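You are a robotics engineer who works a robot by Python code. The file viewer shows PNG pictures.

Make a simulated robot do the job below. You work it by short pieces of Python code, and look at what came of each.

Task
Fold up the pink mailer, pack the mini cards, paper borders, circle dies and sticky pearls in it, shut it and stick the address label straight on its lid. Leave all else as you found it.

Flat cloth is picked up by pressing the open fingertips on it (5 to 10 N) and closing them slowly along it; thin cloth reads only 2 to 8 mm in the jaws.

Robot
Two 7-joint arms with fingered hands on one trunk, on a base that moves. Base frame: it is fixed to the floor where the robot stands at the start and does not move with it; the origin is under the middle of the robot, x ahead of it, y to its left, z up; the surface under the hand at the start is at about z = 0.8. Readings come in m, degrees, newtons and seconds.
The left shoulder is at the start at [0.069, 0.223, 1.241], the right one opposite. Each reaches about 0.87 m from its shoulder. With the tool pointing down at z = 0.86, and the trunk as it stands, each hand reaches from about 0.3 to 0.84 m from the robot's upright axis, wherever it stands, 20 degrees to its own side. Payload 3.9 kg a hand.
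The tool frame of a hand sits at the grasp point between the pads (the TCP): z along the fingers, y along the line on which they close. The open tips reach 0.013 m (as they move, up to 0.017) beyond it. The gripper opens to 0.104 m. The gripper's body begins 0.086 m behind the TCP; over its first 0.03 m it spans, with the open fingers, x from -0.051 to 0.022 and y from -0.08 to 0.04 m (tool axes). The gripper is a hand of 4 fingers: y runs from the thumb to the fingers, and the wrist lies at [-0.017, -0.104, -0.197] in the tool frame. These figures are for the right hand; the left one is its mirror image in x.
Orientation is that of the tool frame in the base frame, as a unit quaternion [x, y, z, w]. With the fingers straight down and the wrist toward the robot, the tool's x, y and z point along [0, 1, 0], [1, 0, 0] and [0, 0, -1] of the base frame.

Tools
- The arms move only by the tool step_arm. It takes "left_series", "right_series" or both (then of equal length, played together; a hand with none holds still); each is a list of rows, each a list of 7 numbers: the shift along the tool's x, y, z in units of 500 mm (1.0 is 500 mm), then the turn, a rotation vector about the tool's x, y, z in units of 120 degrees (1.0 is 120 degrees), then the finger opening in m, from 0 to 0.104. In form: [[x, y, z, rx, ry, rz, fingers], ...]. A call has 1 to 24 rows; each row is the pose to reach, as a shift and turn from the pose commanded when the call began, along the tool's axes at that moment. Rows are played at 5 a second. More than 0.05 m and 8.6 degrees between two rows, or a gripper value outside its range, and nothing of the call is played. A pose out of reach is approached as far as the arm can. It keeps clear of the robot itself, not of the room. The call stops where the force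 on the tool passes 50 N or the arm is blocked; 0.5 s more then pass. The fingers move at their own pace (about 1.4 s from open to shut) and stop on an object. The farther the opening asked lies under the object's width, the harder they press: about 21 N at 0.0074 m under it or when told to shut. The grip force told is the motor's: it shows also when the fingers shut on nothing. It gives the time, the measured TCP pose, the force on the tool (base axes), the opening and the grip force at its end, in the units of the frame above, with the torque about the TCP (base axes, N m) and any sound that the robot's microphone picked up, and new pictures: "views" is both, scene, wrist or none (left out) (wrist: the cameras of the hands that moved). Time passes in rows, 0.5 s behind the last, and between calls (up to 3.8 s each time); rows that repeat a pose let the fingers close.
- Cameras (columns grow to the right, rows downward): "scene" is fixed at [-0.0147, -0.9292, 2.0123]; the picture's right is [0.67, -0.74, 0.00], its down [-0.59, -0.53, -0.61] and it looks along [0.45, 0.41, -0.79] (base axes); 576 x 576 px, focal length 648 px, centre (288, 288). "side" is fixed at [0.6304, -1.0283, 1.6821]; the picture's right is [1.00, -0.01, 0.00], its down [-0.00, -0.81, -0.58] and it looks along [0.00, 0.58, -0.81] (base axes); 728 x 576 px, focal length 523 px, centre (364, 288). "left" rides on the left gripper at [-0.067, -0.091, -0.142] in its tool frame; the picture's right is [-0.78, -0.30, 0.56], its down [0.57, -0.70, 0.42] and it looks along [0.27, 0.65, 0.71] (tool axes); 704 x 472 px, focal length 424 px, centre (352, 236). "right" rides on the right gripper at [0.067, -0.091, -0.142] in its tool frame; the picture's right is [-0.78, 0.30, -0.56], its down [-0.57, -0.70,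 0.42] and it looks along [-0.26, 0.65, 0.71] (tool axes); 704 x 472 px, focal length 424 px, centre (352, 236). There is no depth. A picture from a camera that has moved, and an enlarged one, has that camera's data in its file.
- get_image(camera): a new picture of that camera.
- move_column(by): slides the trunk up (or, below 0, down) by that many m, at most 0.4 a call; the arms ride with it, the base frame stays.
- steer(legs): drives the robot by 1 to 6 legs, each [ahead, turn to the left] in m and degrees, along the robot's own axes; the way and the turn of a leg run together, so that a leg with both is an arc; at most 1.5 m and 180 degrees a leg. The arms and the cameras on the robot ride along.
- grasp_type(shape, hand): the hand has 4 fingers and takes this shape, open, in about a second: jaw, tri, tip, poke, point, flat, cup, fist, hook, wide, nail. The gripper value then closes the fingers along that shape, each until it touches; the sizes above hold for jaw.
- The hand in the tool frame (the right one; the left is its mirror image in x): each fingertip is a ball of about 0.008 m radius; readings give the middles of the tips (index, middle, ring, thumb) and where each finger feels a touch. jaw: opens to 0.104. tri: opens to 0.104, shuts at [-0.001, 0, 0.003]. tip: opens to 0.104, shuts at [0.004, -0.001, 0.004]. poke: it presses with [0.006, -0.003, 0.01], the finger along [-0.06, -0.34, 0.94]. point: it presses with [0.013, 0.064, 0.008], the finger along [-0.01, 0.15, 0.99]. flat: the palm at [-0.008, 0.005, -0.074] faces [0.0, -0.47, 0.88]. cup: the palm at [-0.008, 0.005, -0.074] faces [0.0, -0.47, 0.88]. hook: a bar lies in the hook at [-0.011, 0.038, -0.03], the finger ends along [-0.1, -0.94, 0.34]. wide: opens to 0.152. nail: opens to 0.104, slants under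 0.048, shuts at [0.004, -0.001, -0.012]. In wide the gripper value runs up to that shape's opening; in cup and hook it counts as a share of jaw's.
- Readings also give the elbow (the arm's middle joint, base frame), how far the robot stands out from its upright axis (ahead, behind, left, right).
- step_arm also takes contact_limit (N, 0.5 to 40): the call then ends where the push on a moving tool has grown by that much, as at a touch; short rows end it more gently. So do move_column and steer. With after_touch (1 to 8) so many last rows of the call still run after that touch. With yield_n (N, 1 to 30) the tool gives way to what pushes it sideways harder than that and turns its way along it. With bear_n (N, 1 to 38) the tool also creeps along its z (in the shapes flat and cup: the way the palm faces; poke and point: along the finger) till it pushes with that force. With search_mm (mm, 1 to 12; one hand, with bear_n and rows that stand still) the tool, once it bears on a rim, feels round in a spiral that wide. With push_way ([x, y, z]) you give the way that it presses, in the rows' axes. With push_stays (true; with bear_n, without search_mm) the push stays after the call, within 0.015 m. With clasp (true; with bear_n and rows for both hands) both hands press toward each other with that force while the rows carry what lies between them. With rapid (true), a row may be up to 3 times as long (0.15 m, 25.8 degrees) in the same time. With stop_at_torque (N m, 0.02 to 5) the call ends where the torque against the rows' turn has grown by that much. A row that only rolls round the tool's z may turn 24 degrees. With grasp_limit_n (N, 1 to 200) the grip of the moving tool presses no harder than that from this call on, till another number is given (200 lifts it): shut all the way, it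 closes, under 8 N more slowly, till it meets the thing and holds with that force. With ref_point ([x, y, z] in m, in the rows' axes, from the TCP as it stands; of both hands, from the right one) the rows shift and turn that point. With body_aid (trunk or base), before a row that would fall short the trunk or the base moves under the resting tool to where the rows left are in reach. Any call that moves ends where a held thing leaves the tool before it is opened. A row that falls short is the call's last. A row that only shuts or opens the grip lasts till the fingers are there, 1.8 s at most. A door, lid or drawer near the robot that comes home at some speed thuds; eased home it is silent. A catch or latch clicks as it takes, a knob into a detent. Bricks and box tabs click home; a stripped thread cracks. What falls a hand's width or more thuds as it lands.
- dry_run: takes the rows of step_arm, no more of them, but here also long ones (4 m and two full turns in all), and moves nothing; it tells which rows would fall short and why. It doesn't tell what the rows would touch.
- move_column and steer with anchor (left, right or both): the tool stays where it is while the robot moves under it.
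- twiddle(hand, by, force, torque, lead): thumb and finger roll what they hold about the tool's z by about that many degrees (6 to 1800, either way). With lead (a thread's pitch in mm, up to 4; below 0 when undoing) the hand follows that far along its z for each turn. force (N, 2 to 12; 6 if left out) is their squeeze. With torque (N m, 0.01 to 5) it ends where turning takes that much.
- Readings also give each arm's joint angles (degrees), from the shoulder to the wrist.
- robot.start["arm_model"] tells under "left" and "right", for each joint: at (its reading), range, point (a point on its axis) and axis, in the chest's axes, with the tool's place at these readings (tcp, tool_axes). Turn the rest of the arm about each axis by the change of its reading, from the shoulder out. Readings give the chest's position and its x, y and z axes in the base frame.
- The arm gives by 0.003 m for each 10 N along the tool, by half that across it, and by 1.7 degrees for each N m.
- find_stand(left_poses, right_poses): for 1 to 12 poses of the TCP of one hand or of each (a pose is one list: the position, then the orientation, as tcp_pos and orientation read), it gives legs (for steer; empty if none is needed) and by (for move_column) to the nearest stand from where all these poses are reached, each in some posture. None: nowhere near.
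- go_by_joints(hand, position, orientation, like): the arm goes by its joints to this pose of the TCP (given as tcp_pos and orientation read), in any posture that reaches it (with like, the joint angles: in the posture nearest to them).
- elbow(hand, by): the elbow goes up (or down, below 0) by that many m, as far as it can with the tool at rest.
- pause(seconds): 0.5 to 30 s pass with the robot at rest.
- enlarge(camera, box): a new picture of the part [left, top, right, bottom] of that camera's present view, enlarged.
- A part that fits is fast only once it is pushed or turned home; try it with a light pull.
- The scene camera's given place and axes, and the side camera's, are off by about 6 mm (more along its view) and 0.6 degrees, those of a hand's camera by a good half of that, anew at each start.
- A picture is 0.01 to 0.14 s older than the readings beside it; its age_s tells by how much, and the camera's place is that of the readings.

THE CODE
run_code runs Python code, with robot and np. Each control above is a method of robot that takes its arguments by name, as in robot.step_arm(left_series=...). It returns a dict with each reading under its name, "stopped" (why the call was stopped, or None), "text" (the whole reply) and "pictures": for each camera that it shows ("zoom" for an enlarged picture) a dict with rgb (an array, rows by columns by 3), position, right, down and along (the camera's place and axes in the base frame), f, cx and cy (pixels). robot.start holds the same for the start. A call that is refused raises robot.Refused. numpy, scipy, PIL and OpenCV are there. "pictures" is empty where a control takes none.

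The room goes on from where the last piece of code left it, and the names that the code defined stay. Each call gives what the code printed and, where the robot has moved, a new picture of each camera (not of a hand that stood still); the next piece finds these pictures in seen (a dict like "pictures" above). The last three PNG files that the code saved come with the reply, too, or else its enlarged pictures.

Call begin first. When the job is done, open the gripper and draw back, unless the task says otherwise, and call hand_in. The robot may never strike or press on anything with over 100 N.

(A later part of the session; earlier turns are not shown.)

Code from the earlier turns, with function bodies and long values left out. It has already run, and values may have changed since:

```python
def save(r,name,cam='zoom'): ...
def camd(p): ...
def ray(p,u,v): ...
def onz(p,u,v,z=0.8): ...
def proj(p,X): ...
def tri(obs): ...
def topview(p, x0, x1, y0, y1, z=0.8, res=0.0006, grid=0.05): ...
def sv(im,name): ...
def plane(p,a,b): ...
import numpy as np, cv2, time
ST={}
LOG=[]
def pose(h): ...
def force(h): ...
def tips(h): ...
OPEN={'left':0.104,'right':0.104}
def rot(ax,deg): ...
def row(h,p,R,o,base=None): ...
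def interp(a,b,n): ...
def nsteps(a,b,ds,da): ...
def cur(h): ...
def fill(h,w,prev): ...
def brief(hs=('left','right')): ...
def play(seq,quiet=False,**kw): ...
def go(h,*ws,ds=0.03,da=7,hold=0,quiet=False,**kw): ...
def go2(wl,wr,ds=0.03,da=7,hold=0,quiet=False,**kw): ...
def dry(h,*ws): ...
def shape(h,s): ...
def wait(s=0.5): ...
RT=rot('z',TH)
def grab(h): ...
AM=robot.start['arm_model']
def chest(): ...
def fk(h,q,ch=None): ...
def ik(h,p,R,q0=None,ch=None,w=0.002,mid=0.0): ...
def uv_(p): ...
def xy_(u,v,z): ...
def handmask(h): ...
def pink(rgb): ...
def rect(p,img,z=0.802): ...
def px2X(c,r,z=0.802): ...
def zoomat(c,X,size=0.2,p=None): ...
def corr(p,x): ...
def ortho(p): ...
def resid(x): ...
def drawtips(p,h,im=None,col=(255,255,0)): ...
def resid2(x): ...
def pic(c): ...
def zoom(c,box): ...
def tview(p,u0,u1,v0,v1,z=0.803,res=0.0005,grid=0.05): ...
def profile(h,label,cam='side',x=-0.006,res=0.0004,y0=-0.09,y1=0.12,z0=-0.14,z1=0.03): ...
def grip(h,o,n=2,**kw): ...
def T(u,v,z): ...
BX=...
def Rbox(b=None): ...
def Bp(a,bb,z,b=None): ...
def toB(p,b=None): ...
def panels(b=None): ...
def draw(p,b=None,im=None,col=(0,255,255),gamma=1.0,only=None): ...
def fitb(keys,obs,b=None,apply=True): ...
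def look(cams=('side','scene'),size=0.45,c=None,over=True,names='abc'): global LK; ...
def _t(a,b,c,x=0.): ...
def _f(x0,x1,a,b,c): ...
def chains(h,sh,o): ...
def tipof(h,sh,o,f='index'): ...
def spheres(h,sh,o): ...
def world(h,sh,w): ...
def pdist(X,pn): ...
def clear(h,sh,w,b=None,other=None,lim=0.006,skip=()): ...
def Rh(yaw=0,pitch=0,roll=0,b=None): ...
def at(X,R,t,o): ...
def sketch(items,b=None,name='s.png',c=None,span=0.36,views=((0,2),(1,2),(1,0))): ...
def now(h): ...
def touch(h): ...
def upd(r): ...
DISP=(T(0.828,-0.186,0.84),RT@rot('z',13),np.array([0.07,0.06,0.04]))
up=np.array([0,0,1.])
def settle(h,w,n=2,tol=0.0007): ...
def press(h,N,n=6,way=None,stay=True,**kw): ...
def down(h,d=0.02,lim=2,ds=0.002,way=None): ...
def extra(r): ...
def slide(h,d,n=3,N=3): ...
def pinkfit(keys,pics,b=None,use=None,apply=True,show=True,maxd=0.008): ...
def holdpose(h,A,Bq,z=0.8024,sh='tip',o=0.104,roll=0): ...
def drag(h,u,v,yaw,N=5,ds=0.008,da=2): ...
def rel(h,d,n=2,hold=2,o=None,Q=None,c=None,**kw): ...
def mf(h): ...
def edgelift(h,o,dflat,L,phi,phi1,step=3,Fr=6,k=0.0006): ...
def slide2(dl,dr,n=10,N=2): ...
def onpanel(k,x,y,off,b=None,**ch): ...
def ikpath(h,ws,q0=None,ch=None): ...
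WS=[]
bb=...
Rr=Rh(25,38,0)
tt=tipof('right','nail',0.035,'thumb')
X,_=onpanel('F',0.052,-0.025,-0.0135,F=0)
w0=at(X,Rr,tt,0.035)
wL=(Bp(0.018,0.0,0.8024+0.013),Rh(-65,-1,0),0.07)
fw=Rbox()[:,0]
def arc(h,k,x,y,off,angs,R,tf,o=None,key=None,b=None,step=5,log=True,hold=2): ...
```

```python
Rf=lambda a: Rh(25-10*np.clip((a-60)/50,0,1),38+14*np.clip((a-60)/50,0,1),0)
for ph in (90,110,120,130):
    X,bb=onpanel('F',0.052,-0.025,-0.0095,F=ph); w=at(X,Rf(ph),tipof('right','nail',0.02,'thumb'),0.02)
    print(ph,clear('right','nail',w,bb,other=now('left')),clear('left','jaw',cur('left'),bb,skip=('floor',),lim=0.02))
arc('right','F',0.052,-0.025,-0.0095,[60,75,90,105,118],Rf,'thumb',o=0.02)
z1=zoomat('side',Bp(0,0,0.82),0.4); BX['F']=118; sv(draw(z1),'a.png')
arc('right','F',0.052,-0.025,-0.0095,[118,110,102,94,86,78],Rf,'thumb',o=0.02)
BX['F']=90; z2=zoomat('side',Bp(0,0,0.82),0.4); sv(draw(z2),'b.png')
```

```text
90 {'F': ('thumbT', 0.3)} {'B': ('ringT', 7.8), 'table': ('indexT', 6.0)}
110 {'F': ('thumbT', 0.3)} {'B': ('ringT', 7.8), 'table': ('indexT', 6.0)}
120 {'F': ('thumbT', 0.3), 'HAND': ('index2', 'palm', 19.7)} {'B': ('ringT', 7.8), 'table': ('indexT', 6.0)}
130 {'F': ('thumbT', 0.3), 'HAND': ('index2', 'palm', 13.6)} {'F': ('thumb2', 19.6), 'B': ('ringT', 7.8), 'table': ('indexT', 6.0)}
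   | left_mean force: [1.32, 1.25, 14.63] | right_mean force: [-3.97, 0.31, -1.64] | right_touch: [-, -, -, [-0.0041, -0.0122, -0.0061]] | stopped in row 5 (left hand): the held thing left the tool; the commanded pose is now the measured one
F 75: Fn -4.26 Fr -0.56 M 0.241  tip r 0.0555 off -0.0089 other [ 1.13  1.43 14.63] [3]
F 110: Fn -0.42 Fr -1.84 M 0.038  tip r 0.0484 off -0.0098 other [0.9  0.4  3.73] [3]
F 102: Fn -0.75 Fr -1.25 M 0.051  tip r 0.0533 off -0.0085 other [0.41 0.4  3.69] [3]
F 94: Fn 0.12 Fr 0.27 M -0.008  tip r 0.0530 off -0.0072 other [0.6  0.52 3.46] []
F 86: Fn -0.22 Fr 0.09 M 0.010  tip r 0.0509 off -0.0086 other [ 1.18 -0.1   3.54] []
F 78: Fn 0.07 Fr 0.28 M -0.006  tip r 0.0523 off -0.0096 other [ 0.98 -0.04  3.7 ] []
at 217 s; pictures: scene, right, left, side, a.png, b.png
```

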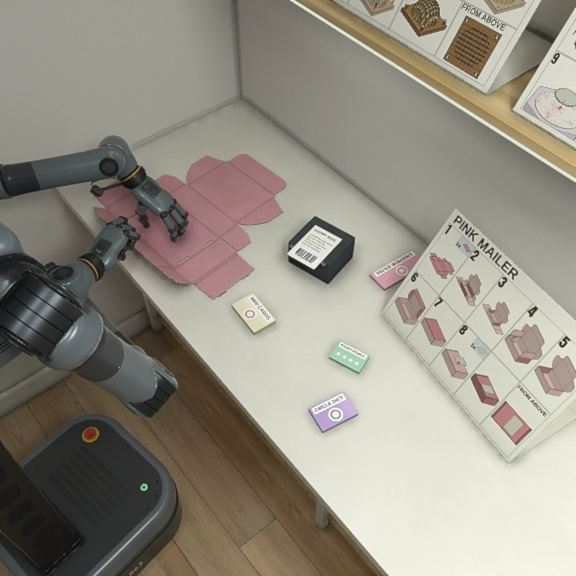

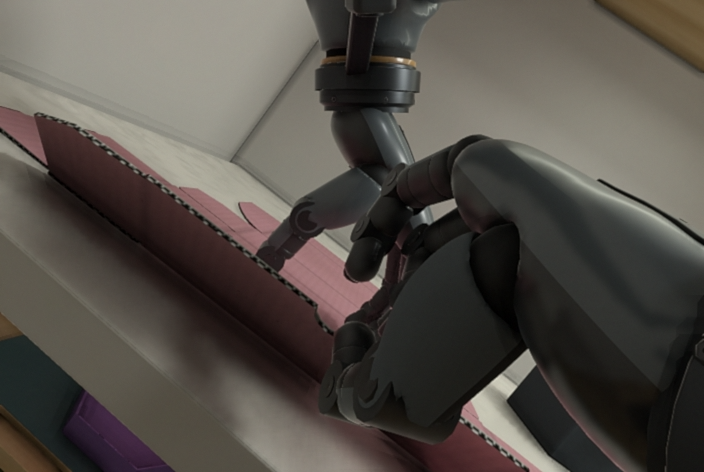

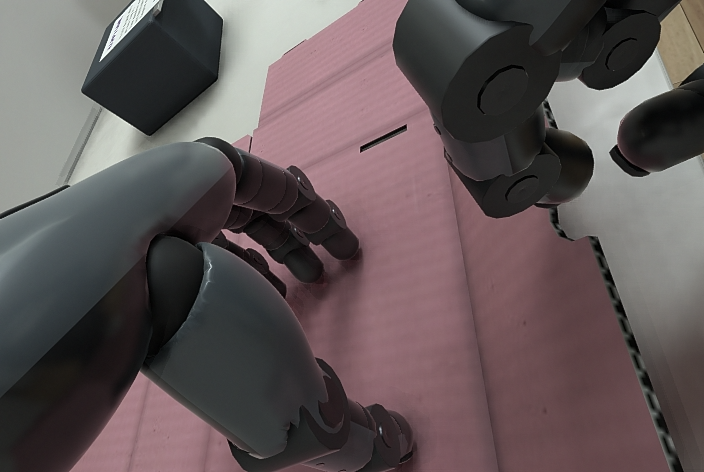

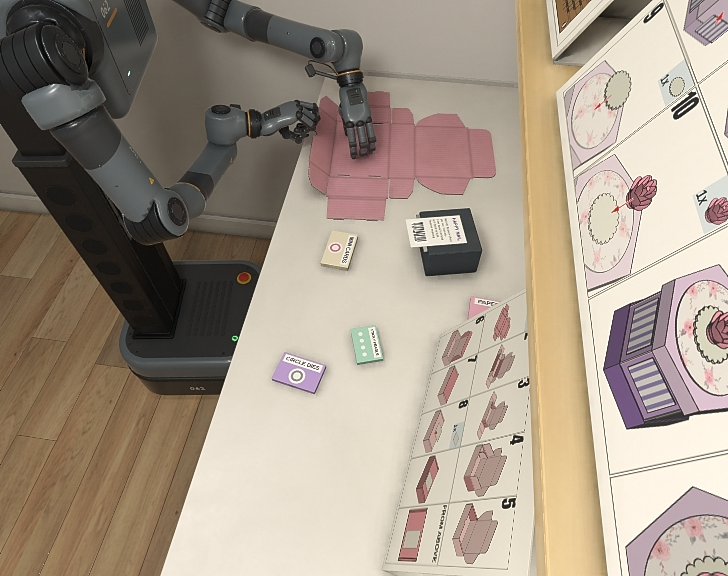

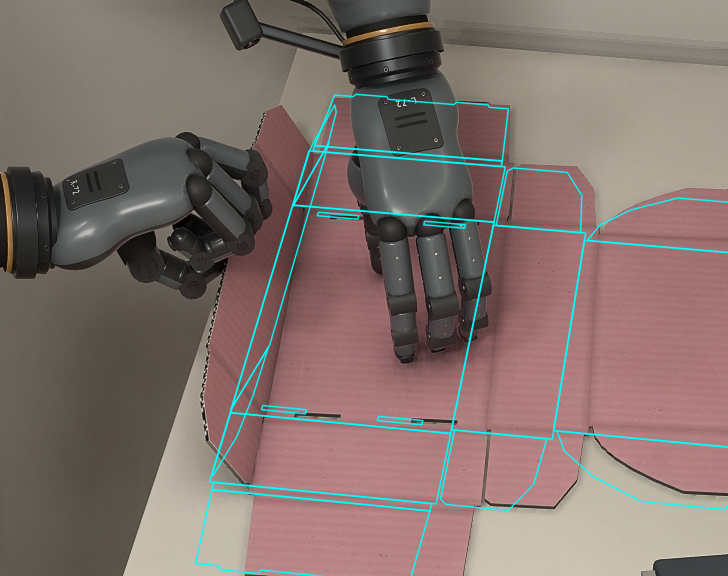

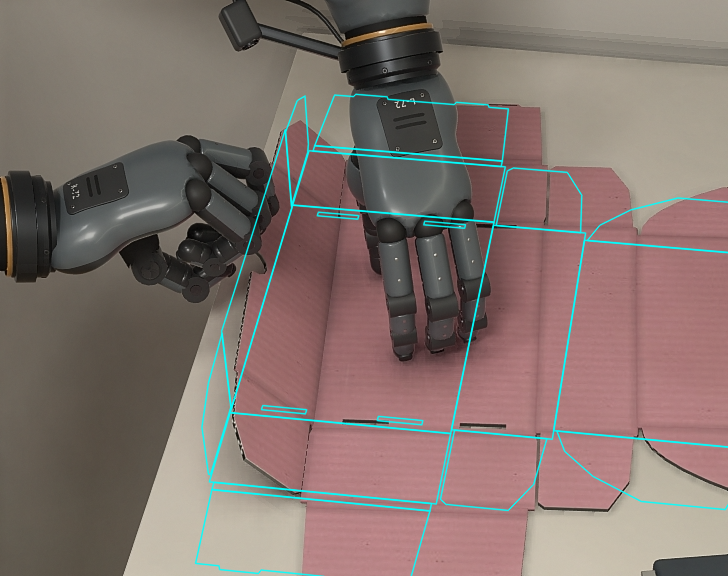

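```python
HOLD='x'
print(toB(tips('left')),toB(tips('right')))
go('right',(pose('right')[0]-fw*0.03+up*0.02,),(T(0.47,-0.12,0.93),Rh(20,25,0)),quiet=True)
for i in range(2): go('left',(np.r_[pose('left')[0][:2],0.95],),quiet=True)
BX.update(u=0.612,v=0.125,yaw=5,F=45)
z=zoomat('side',Bp(0.08,0,0.8),0.5); pinkfit(['u','v','yaw'],[z],maxd=0.02,use=['L','T','wL','wR','iR','iL','eBR','eBL'])
pr=pic('right'); pl=pic('left'); pinkfit(['F'],[z,pr,pl],use=['F','eFR','eFL'],maxd=0.015)
sv(draw(z),'a.png'); sv(draw(pr),'b.png')
```

```text
[[ 0.0303 -0.0417  0.8112]
 [ 0.0507 -0.0325  0.8117]
 [ 0.0705 -0.0226  0.8158]
 [ 0.0031  0.041   0.8133]] [[-0.0702 -0.0078  0.8738]
 [-0.0995 -0.0408  0.8846]
 [-0.0999 -0.0606  0.8877]
 [-0.0923 -0.0242  0.8503]]
{'u': 0.6077, 'v': 0.1302, 'yaw': 5.1856} n 113 med 0.32
{'F': 45.3627} n 61 med 0.68
at 221 s; pictures: scene, right, left, side, a.png, b.png
```

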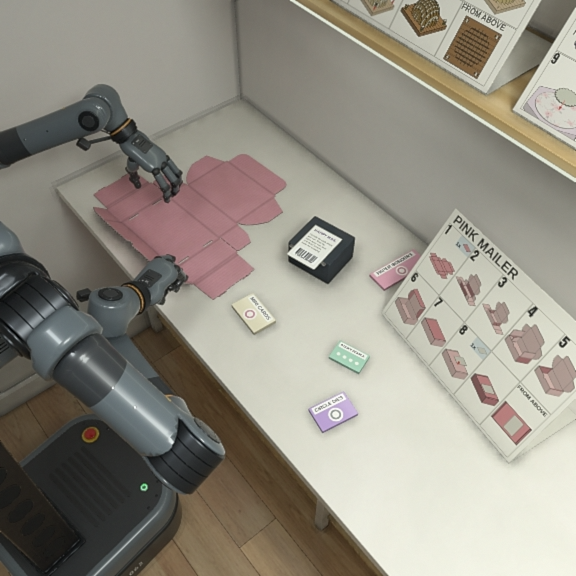

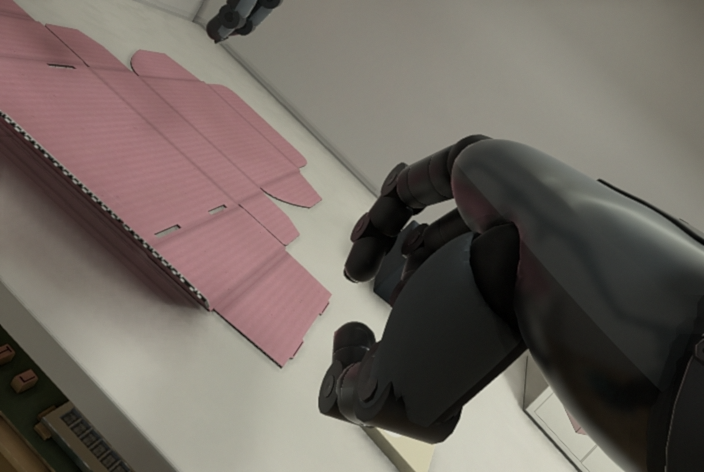

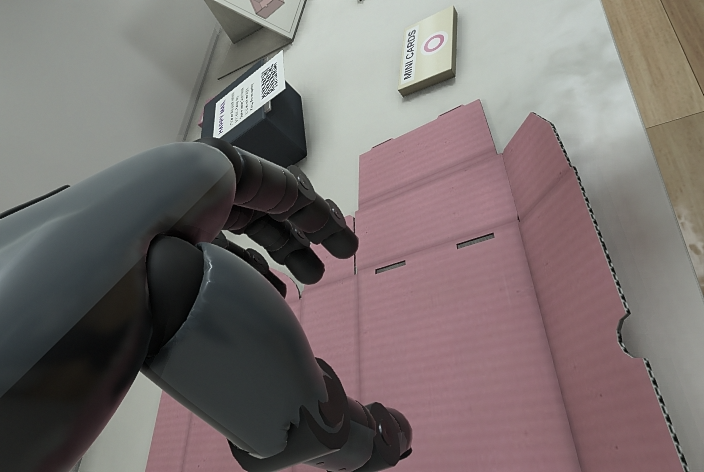

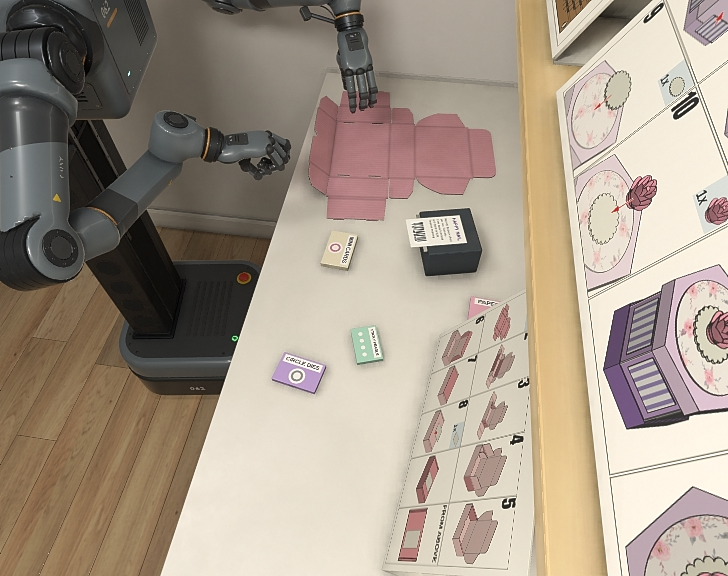

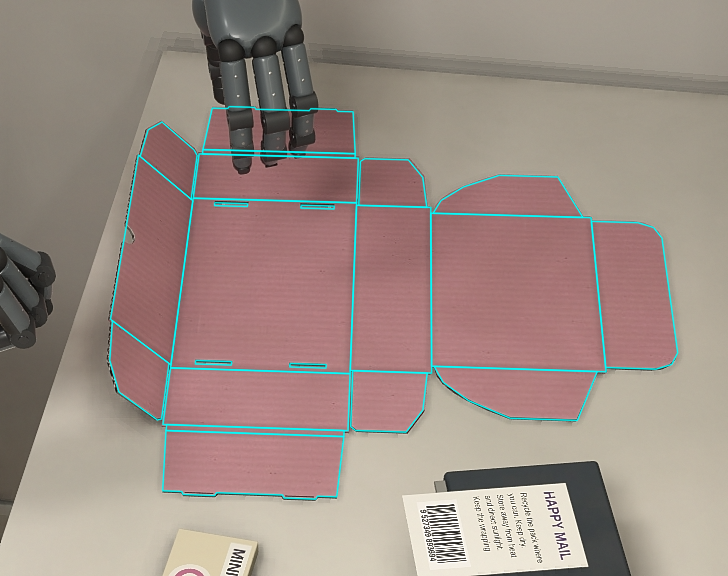

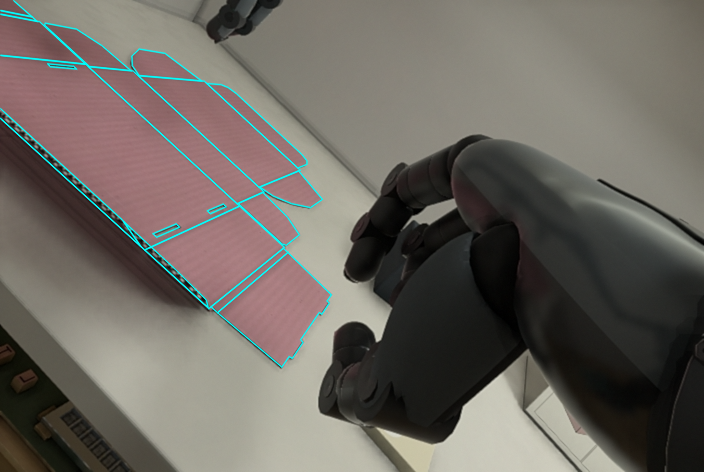

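```python
class Stop(Exception): pass
_play0=play
def play(seq,quiet=False,ok=False,**kw):
    r=_play0(seq,quiet=quiet,**kw)
    if not r['stopped'] and quiet and 'out of reach' in r['text']: extra(r)
    if r['stopped'] and not ok and not(('contact_limit' in kw) and 'changed by as much' in r['text']): raise Stop(r['stopped'])
    return r
bb=dict(BX); bb['F']=115
for sh,Rl in (('poke',Rh(-80,15,-38)),('point',Rh(-80,-10,-38)),('poke',Rh(-65,15,-38))):
    wL=at(Bp(-0.072+0.014,-0.022,0.8104),Rl,tipof('left',sh,0),0)
    X,_=onpanel('F',0.052,-0.025,-0.0095,F=115); w=at(X,Rh(20,45,0),tipof('right','nail',0.02,'thumb'),0.02)
    print(sh,clear('left',sh,wL,bb,other=('right','nail',w),lim=0.01),ikpath('left',[wL]))
    w2=at(X,Rh(25,55,0),tipof('right','poke',0),0)
    print('   poke pusher',clear('right','poke',w2,bb,other=('left',sh,wL),lim=0.01),ikpath('right',[w2]))
    w3=at(X,Rh(25,40,0),tipof('right','point',0),0)
    print('   point pusher',clear('right','point',w3,bb,other=('left',sh,wL),lim=0.01),ikpath('right',[w3]))
wL=at(Bp(-0.072+0.014,-0.022,0.8104),Rh(-80,15,-38),tipof('left','poke',0),0)
sketch([('left','poke',wL),('right','point',w3)],b=bb,span=0.5);
```

```text
poke {'floor': ('indexT', -0.0), 'F': ('thumb1', -5.6), 'table': ('indexT', 2.4), 'HAND': ('palm', 'index2', 2.5)} [(array([ 34.,  25., -26.,  60.,  97., -90., -51.]), np.float64(0.0), np.float64(0.0), array([0.29, 0.28, 1.04]))]
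   poke pusher {'F': ('indexT', 0.3), 'HAND': ('indexT', 'index2', 8.5)} [(array([ 27.,  28., -82.,  85., -77., -59., 123.]), np.float64(0.0), np.float64(0.0), array([ 0.34, -0.35,  1.  ]))]
   point pusher {'F': ('indexT', 0.3), 'HAND': ('indexT', 'index2', 8.5)} [(array([ 20.,  31., -81.,  94., -65., -54., 109.]), np.float64(0.0), np.float64(0.0), array([ 0.31, -0.38,  1.  ]))]
point {'floor': ('indexT', -0.0), 'F': ('thumb2', -5.6), 'table': ('indexT', 2.4), 'HAND': ('index1', 'indexT', 5.9)} [(array([ 47.,  27., -41.,  52.,  92., -98., -52.]), np.float64(0.0), np.float64(0.0), array([0.34, 0.28, 1.08]))]
   poke pusher {'F': ('indexT', 0.3), 'HAND': ('indexT', 'index2', 10.6)} [(array([ 27.,  28., -82.,  85., -77., -59., 123.]), np.float64(0.0), np.float64(0.0), array([ 0.34, -0.35,  1.  ]))]
   point pusher {'F': ('indexT', 0.3), 'HAND': ('indexT', 'index2', 10.6)} [(array([ 20.,  31., -81.,  94., -65., -54., 109.]), np.float64(0.0), np.float64(0.0), array([ 0.31, -0.38,  1.  ]))]
poke {'floor': ('indexT', -0.0), 'F': ('thumb1', -9.8), 'eFL': ('wrist', -1.6), 'table': ('indexT', 2.4), 'HAND': ('palm', 'index2', 0.4)} [(array([ 22.,  28., -21.,  76.,  94., -78., -40.]), np.float64(0.0), np.float64(0.0), array([0.24, 0.3 , 1.01]))]
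   poke pusher {'F': ('indexT', 0.3), 'HAND': ('indexT', 'index2', 9.1)} [(array([ 27.,  28., -82.,  85., -77., -59., 123.]), np.float64(0.0), np.float64(0.0), array([ 0.34, -0.35,  1.  ]))]
   point pusher {'F': ('indexT', 0.3), 'HAND': ('indexT', 'index2', 9.1)} [(array([ 20.,  31., -81.,  94., -65., -54., 109.]), np.float64(0.0), np.float64(0.0), array([ 0.31, -0.38,  1.  ]))]
at 221 s; pictures: s.png
```

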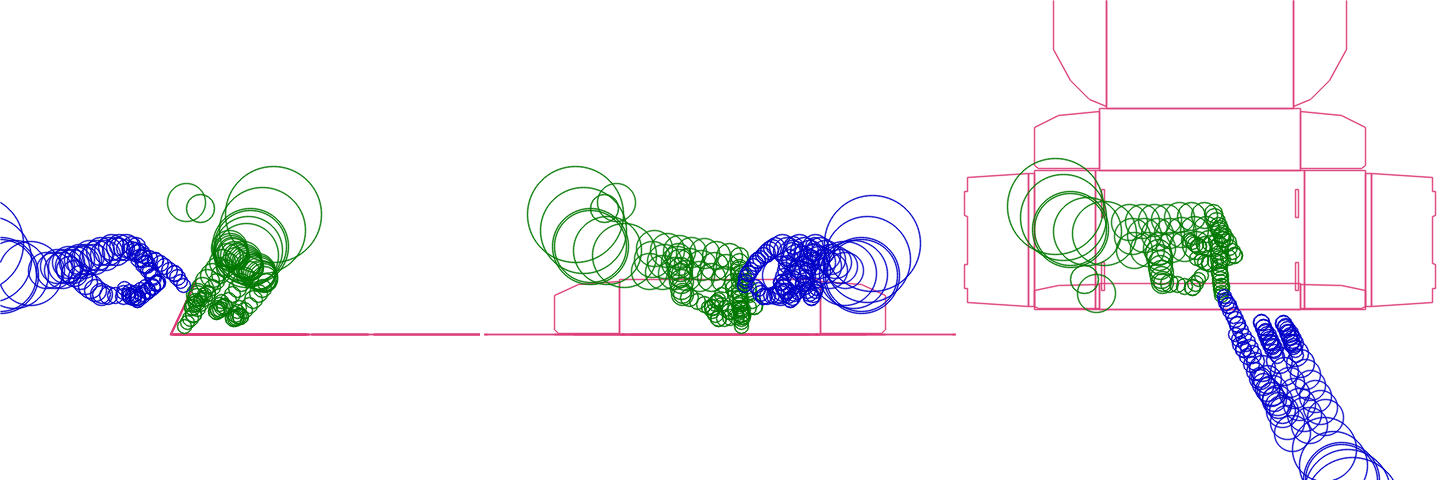

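```python
def minclear(h,sh,w,bs,ign=('indexT',),other=None,skip=()):
    X,r,N=world(h,sh,w); m=np.array([n not in ign for n in N]); X,r=X[m],r[m]; N=[n for n in N if n not in ign]; best=(1,'','')
    # spheres next to an ignored tip are discounted
    def add(k,d):
        nonlocal best
        i=d.argmin()
        if d[i]<best[0]: best=(float(d[i]),k,N[i])
    bonus=np.array([0.006 if (n[:-1]+'T' in ign and n[-1]=='3') else 0 for n in N])
    for b in bs:
        for k,pn in panels(b).items():
            if 'poly' in pn and k not in skip: add(k,pdist(X,pn)-r+bonus)
    U=X@RT; add('table',np.hypot(np.maximum(U[:,2]-0.8,0),np.maximum(0.458-U[:,0],0))-r+bonus); add('WALL',0.447-U[:,1]-r-0.02)
    q=(X-DISP[0])@DISP[1]; add('DISP',np.linalg.norm(np.maximum(np.abs(q)-DISP[2],0),axis=1)-r-0.01)
    for o in (other or []):
        X2,r2,N2=world(*o); add('HAND',(np.linalg.norm(X[:,None]-X2,axis=-1)-r[:,None]-r2).min(1)-0.004)
    return best
def jm(h,q):
    rg=np.array(AM[h]['range']); return float(np.min(np.minimum(q-rg[:,0],rg[:,1]-q)))
def search(h,sh,o,tf,pts,yaws,pitches,rolls,other=None,top=6,skip=(),cap=0.012,ign=None):
    """pts: list of (tip point, box state)"""
    res=[]; t=tipof(h,sh,o,tf); ign=ign or (tf+'T',)
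    for y in yaws:
        for p in pitches:
            for r in rolls:
                R=Rh(y,p,r); c=min(minclear(h,sh,at(X,R,t,o),[b],ign,other,skip) for X,b in pts); res.append((c,(y,p,r)))
    res.sort(key=lambda a:-min(a[0][0],cap)); out=[]
    for c,a in res[:max(top*5,30)]:
        R=Rh(*a); w=at(pts[-1][0],R,t,o); q,e1,e2,pp=ik(h,w[0],R,mid=0.15)
        if e1<0.002 and e2<1: out.append((min(c[0],cap)*1000+min(jm(h,q),35)*0.15-max(0,uv_(pp[3])[1]-0.33)*200,a,c,q,uv_(pp[3])))
    out.sort(key=lambda a:-a[0])
    for s,a,c,q,e in out[:top]: print(a,'clear %.1f'%(c[0]*1000),c[1:],np.round(q),np.round(e,2))
    return out
bb=dict(BX); bb['F']=117
search('left','poke',0,'index',[(Bp(-0.072+0.014,0.025,0.8104),bb)],range(-110,-60,10),range(-20,21,10),range(-55,-29,5));
```

```text
(-90, 10, -40) clear 2.1 ('F', 'index2') [  48.   21.  -31.   36.   95. -102.  -66.] [0.35 0.25 1.08]
(-90, 20, -40) clear 1.8 ('F', 'thumb2') [  45.   22.  -24.   35.   98. -102.  -67.] [0.34 0.26 1.07]
(-90, 0, -40) clear 1.9 ('F', 'index2') [  52.   20.  -38.   36.   92. -103.  -64.] [0.36 0.24 1.09]
(-90, 0, -35) clear 0.6 ('F', 'index2') [ 46.  25. -39.  51.  94. -99. -61.] [0.34 0.27 1.08]
(-90, 10, -35) clear 0.5 ('F', 'thumb1') [ 43.  26. -32.  50.  97. -98. -63.] [0.33 0.28 1.07]
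(-90, -10, -35) clear 0.5 ('F', 'index2') [  50.   24.  -45.   51.   91. -100.  -58.] [0.35 0.26 1.09]
at 221 s; pictures: none, as the robot has not moved
```

```python
shape('right','jaw')
go('right',(T(0.58,-0.28,0.98),Rh(-5,0,0),0.104),hold=2,quiet=True); wait(0.5)
pr=pic('right'); zs1=zoom('side',[255,215,405,405]); zc1=zoom('scene',[220,240,430,450])
sv(np.hstack([tview(zs1,0.5,0.78,-0.56,-0.12,z=0.812),]),'a.png'); sv(zs1['rgb'],'b.png'); sv(zc1['rgb'],'c.png')
```

```text
| right hand out of reach, approached as far as the arm can: row 1 (row 1: joint 4 at its end (1 is at the shoulder); short by 0.006 m and 1.0 degrees)
   | left_mean force: [-0.29, 0.02, -0.09] | right_mean force: [0.38, 0.01, 0.3]
at 224 s; pictures: scene, right, side, a.png, b.png, c.png
```

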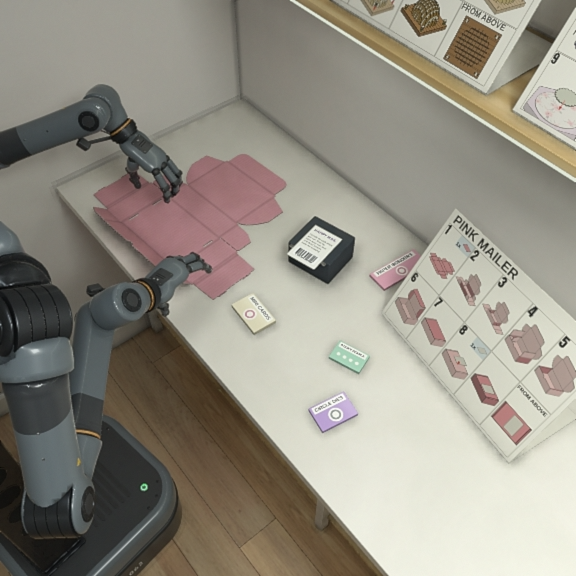

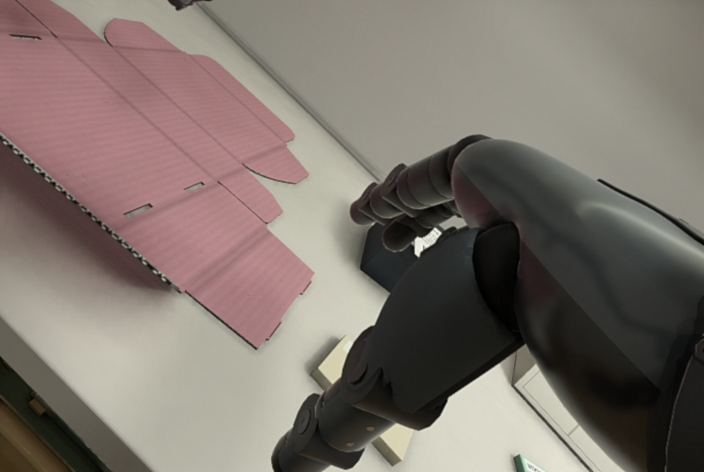

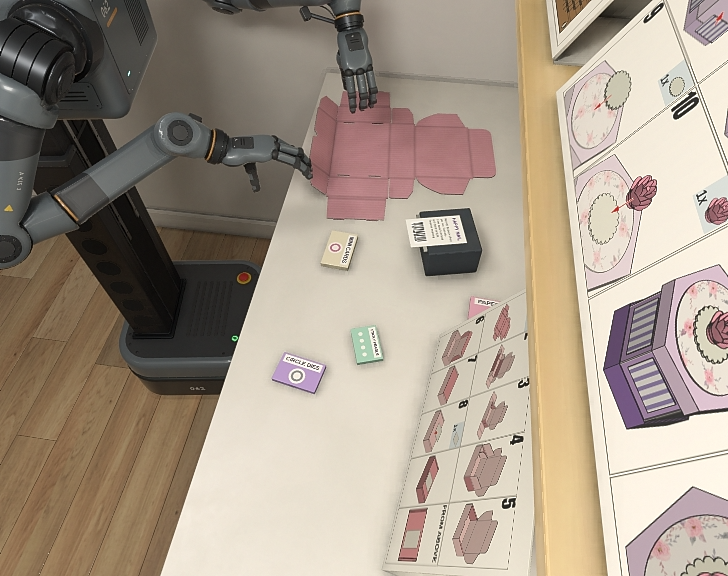

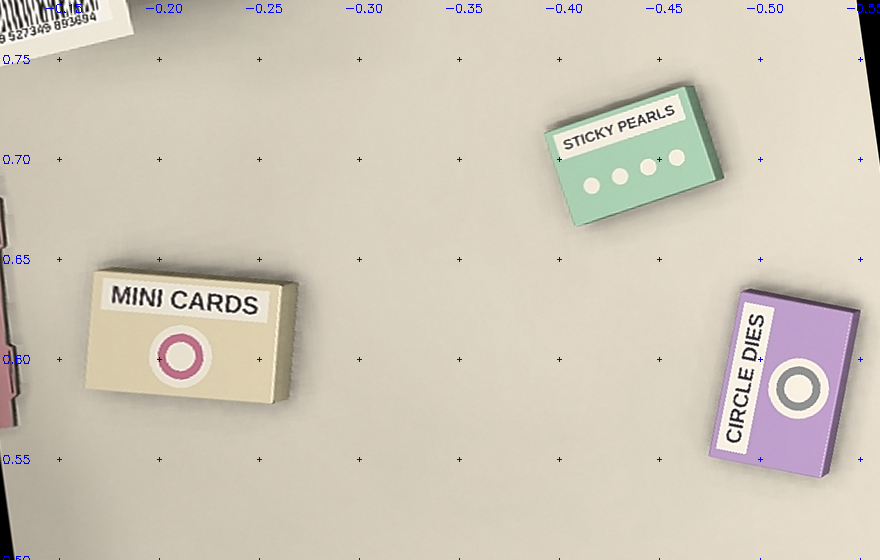

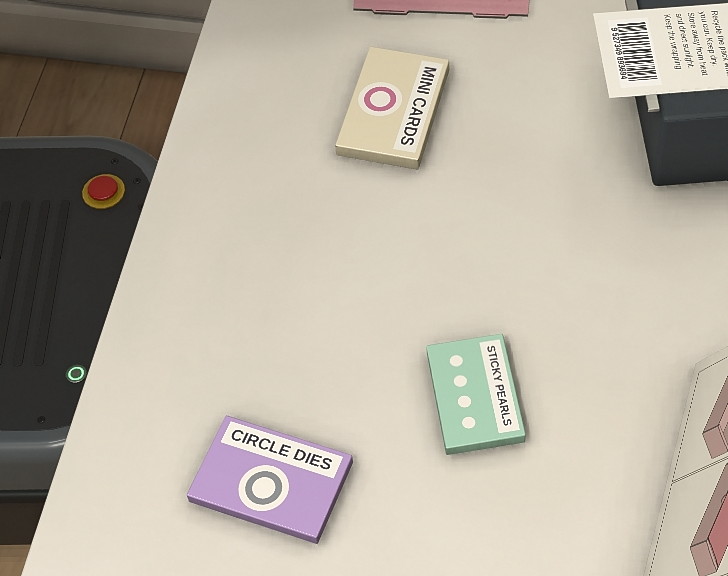

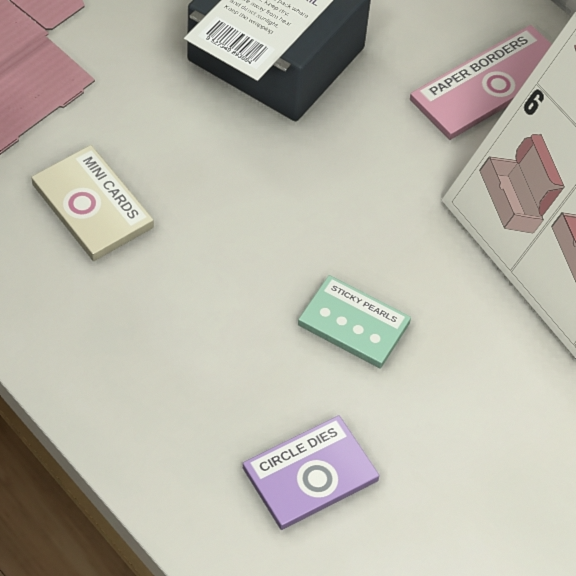

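```python
def play(seq,quiet=False,ok=False,**kw):
    n=len(next(iter(seq.values()))); i=0; r=None
    while i<n:
        a={h+'_series':[row(h,*w) for w in s[i:i+24]] for h,s in seq.items()}
        r=upd(robot.step_arm(**a,**kw)); LOG.append(r['text'])
        for h,s in seq.items(): OPEN[h]=s[min(i+23,n-1)][2]
        short='out of reach' in r['text']
        if not quiet or r['stopped'] or short: extra(r)
        if r['stopped'] or short:
            if not ok and not(('contact_limit' in kw or 'stop_at_torque' in kw) and 'changed by as much' in r['text']): raise Stop(str(r['stopped']))
            break
        i+=24
    return r
print(ST['right_joint angles'],uv_(pose('right')[0]))
go('right',(T(0.54,-0.13,0.93),Rh(10,15,0)),(T(0.61,-0.21,0.92),Rh(-8,0,0)),hold=2); print(ST['right_joint angles'])
wait(0.5); pr=pic('right'); sv(pr['rgb'],'a.png')
for nm,l in dict(cards=[((370,47),(92,146)),((449,60),(152,221)),((419,160),(95,254)),((335,146),(32,180))][:0]).items(): pass
M=[((369,48),(32,180)),((449,60),(92,146)),((419,160),(152,221)),((335,146),(95,254))]
CARD=np.array([tri([(zs1,*a),(zc1,*b)])[0] for a,b in M]); print(CARD@RT,[tri([(zs1,*a),(zc1,*b)])[1][0] for a,b in M])
```

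```text
[-30.8, 34.8, -38.7, 143.8, -31.3, -50.0, 44.9] [ 0.4819 -0.137   0.9341]
   | left_mean force: [0.13, 0.23, 0.35] | right_mean force: [-0.2, -0.05, -0.36]
right p [ 0.5712 -0.2995  0.9194] F [0.9, -0.6, 1.5] T [-0.04, 0.02, 0.01] op 0.101 gf 0.0 elb [0.1729, -0.4143, 0.9785]
[0.2, 25.2, -20.3, 126.2, 0.7, -87.4, 40.8]
   | left_mean force: [-0.15, -0.05, 0.0] | right_mean force: [0.26, -0.2, 0.38]
[[ 0.5848 -0.1633  0.8105]
 [ 0.6446 -0.1678  0.812 ]
 [ 0.6373 -0.2582  0.808 ]
 [ 0.5785 -0.2581  0.8139]] [0.0006026501660701602, 0.0003906243688474813, 0.0003252792757718244, 8.545222841879239e-05]
at 226 s; pictures: scene, right, side, a.png
```

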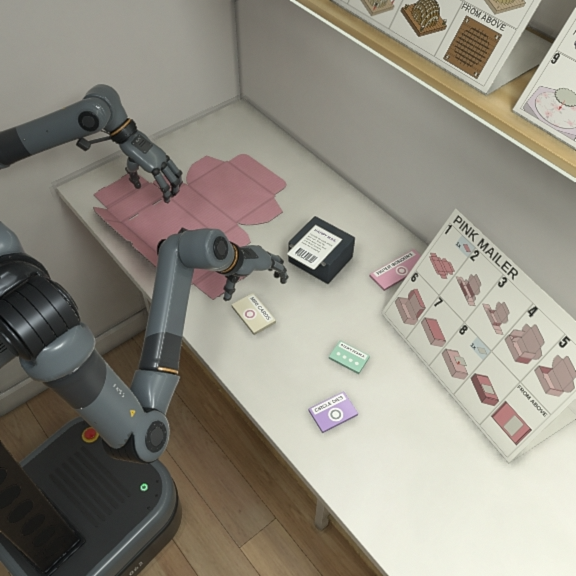

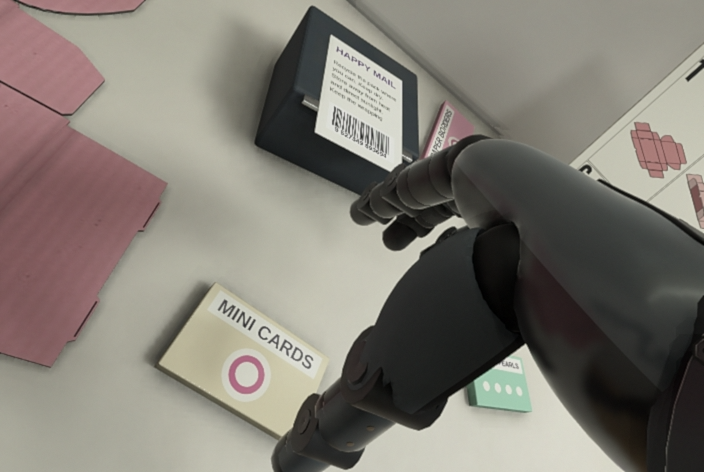

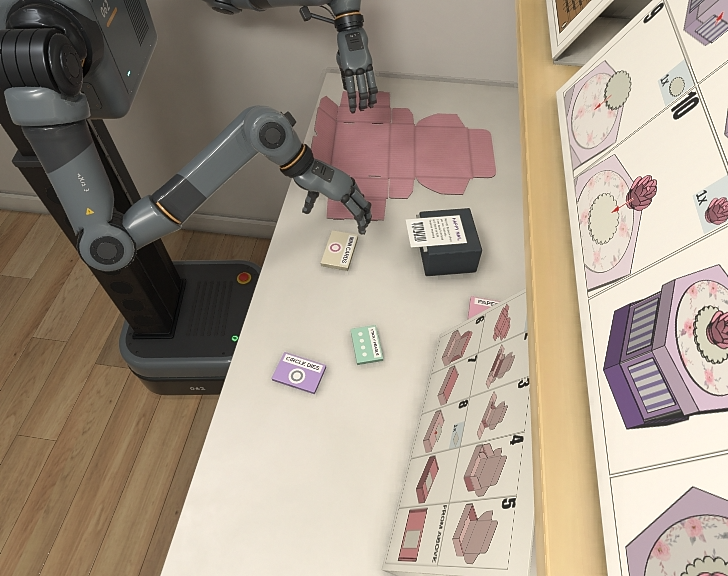

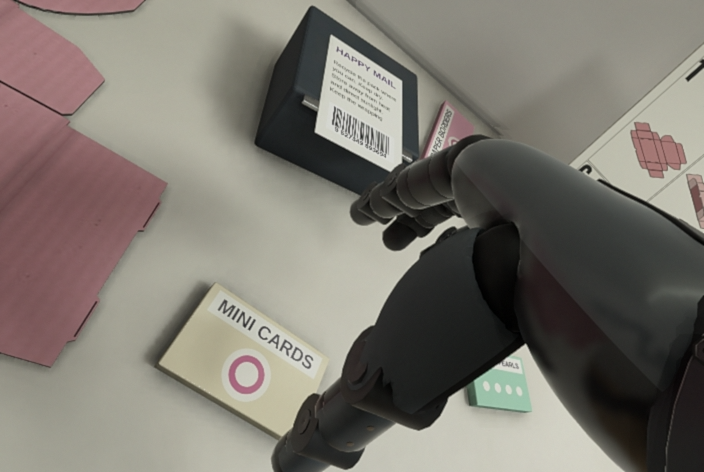

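```python
def RW(yaw=0,pitch=0,roll=0): return Rh(yaw,pitch,roll,b={'yaw':0})
def shut(h,N=10,n=6):
    r=upd(robot.step_arm(**{h+'_series':[[0,0,0,0,0,0,0.0]]*n},grasp_limit_n=N)); OPEN[h]=0.0; extra(r); brief([h]); return r
Rg=RW(-4,-1,0); c=T(0.6115,-0.2125,0.8)+Rg[:,0]*0.003
go('right',(c+up*0.05,Rg,0.085),(c+up*0.022,Rg),hold=1,quiet=True); settle('right',(c+up*0.022,Rg))
down('right',0.012,1.5); print(tips('right')@RT)
rel('right',up*0.001,n=1,hold=1)
shut('right',10)
go('right',(pose('right')[0]+up*0.04,),ds=0.01,hold=1)
sv(zoomat('side',pose('right')[0],0.2)['rgb'],'a.png')
```

```text
| right_touch: [-, [-0.0128, 0.0521, 0.0131], -, -] | stopped in row 7 (right hand): the force on the tool changed by as much as was asked; the commanded pose now lies on the row's line, as far along as the tool got
right p [ 0.573  -0.2954  0.813 ] F [-0.6, 0.2, -0.1] T [-0.02, -0.03, 0.02] op 0.0837 gf 0.1 elb [0.1483, -0.4021, 0.9677]
[[ 0.6608 -0.202   0.8083]
 [ 0.6583 -0.2236  0.8085]
 [ 0.658  -0.2468  0.812 ]
 [ 0.5589 -0.205   0.811 ]]
   | left_mean force: [-0.17, -0.05, -0.14] | right_mean force: [-0.02, 0.05, 0.05] | right_touch: [[0.0101, 0.0304, 0.0036], [-0.0114, 0.0293, 0.0043], [-0.0314, 0.0293, 0.0023], [-0.0003, -0.0301, 0.003]]
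right p [ 0.5749 -0.2954  0.8147] F [0.3, -0.2, 0.5] T [0.0, -0.03, -0.02] op 0.055 gf 9.9 elb [0.1483, -0.4021, 0.9677]
   | right_touch: [[0.0093, 0.0303, 0.0044], [-0.0099, 0.0285, 0.0038], [-0.0324, 0.0283, 0.0025], [0.0002, -0.0299, 0.0031]]
right p [ 0.5744 -0.2959  0.8566] F [-0.2, 0.5, 0.3] T [0.0, -0.04, -0.02] op 0.055 gf 9.7 elb [0.1528, -0.4052, 0.9699]
at 235 s; pictures: scene, right, side, a.png
```

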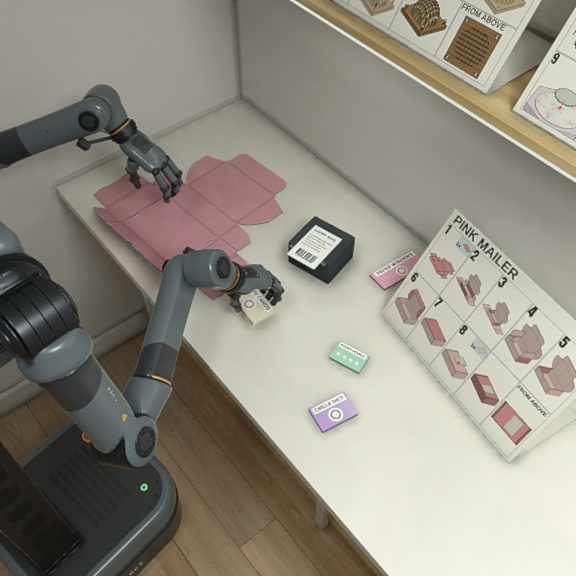

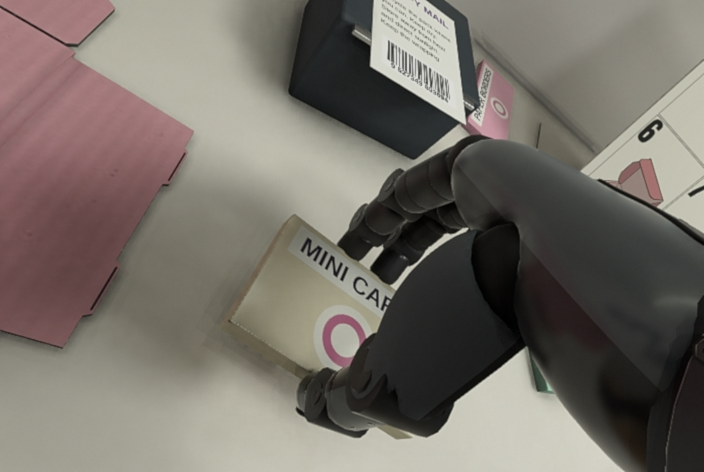

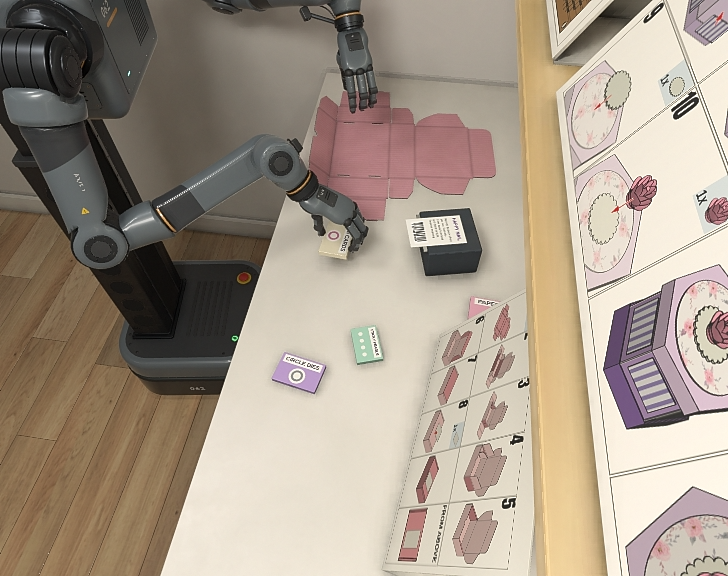

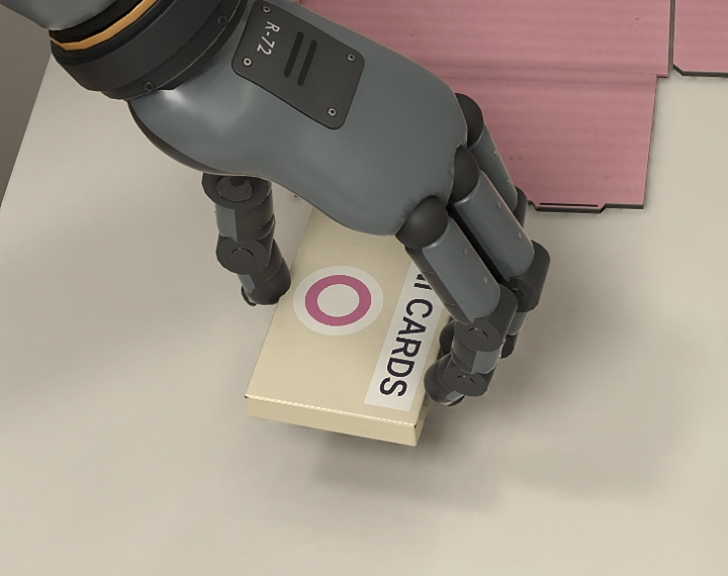

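```python
Rg2=RW(-10,-1,0); c=T(0.58,-0.645,0.8)
go('right',(c+up*0.06,Rg2),(c+up*0.024,Rg2),ds=0.02,hold=1,quiet=True)
down('right',0.015,1.5); grip('right',0.08,3); go('right',(pose('right')[0]+up*0.09,),quiet=True)
CARDPOS=(c,-10)
# pinch the front wall
pn=panels()['F']; Rp=Rh(0,32,0); X=pn['o']+0.046*pn['d']-0.028*pn['w']; wP=(X-Rp@np.array([0,0,0.003]),Rp,0.035)
print(clear('right','jaw',wP,other=now('left')),clear('right','jaw',(wP[0],Rp,0.003)),ikpath('right',[wP]))
pre=wP[0]-Rp[:,2]*0.045
dry('right',(T(0.56,-0.1,0.92),RW(5,10,0)),(pre,Rp,0.035),wP);
```

```text
| right_touch: [[0.0103, 0.0299, 0.0036], [-0.0108, 0.0287, 0.0039], [-0.032, 0.0285, 0.0034], [-0.0002, -0.0306, 0.0046]] | stopped in row 7 (right hand): the force on the tool changed by as much as was asked; the commanded pose now lies on the row's line, as far along as the tool got
right p [ 0.4781 -0.7245  0.8161] F [0.5, -0.3, 0.9] T [-0.07, 0.02, -0.01] op 0.0545 gf 9.9 elb [0.0867, -0.5155, 1.0538]
{} {'F': ('thumbT', -1.1)} [(array([  3.,   5., -67.,  88., -65., -71.,  88.]), np.float64(0.0), np.float64(0.0), array([ 0.21, -0.27,  0.95]))]
dry right every row is in reach
right fingertips at the last pose, as now bent (base frame): [[0.559, 0.026, 0.858], [0.557, 0.004, 0.858], [0.554, -0.019, 0.861], [0.476, 0.02, 0.807]]
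at 245 s; pictures: scene, right, side
```

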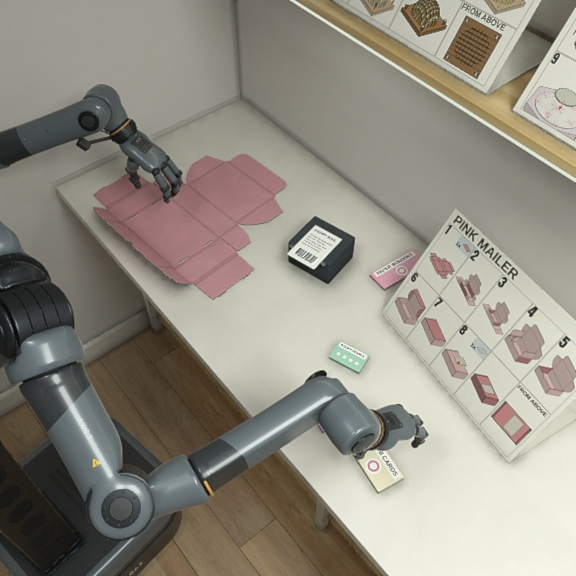

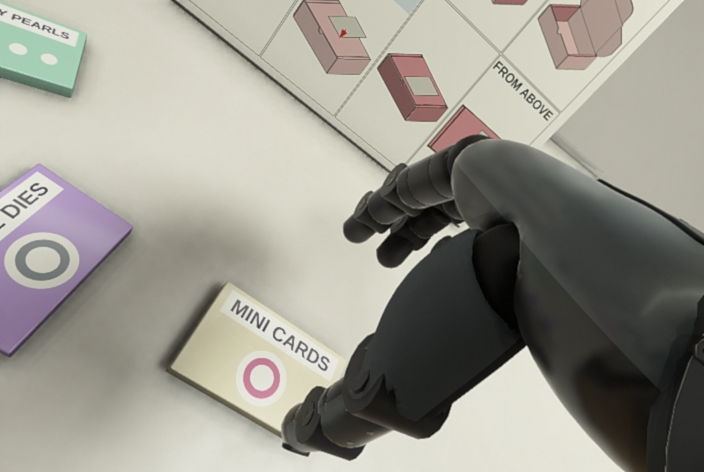

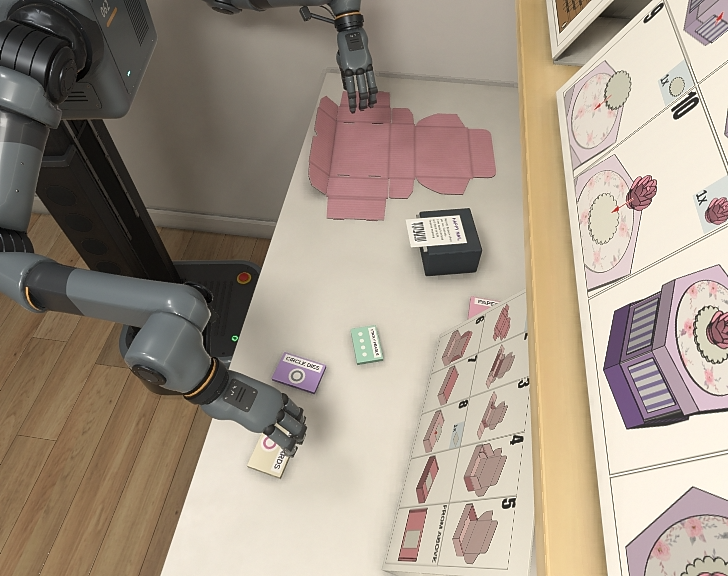

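```python
go('right',(T(0.58,-0.1,0.92),RW(5,10,0),0.035),(pre,Rp,0.035),quiet=True); settle('right',(pre,Rp,0.035))
go('right',wP,ds=0.01,hold=1,quiet=True); shut('right',15)
def carry(h,u,v,yaw,dz=0,ds=0.01,da=3,**kw):
    p,R=pose(h); c0=Bp(0,0,0); c1=T(u,v,dz); dy=yaw-BX['yaw']
    n=max(2,int(np.ceil(np.linalg.norm(c1-c0)/ds)),int(np.ceil(abs(dy)/da))); s=[]
    for t in np.arange(1,n+1)/n:
        Q=rot('z',dy*t); s.append((c0+(c1-c0)*t+Q@(p-c0),Q@R,OPEN[h]))
    r=play({h:s+[s[-1]]*2},**kw); BX.update(u=u,v=v,yaw=yaw); brief([h]); return r
carry('right',0.555,0.085,0)
z=zoomat('side',Bp(0.08,0,0.8),0.5); pinkfit(['u','v','yaw'],[z],maxd=0.015,use=['L','T','wL','wR','iR','iL','eBR','eBL']); pinkfit(['F'],[z],use=['F','eFR','eFL']); sv(draw(z),'a.png')
```

```text
| left_mean force: [-0.06, -0.02, -0.1] | right_mean force: [0.43, 0.18, 0.63] | right_touch: [[0.0075, 0.0003, 0.0045], [-0.0109, -0.0003, 0.005], [-0.0297, -0.0014, 0.0033], [-0.0001, -0.0052, -0.0005]]
right p [0.5128 0.0173 0.835 ] F [1.9, 2.1, 2.4] T [-0.11, -0.04, 0.09] op 0.0008 gf 14.8 elb [0.1803, -0.2998, 0.9549]
   | left_mean force: [0.1, -0.18, -0.04] | right_mean force: [0.57, 0.7, 1.44] | right_touch: [[0.007, 0.0001, 0.0051], [-0.0115, -0.0008, 0.0061], [-0.0298, -0.0023, 0.0018], [0.0, -0.0049, 0.0004]]
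right p [ 0.4522 -0.0083  0.8372] F [0.7, 0.4, 2.4] T [-0.13, -0.08, 0.07] op 0.0 gf 15.3 elb [0.1446, -0.3195, 0.952]
{'u': 0.5541, 'v': 0.0827, 'yaw': -1.7423} n 110 med 0.34
{'F': 41.7243} n 17 med 0.91
at 259 s; pictures: scene, right, side, a.png
```

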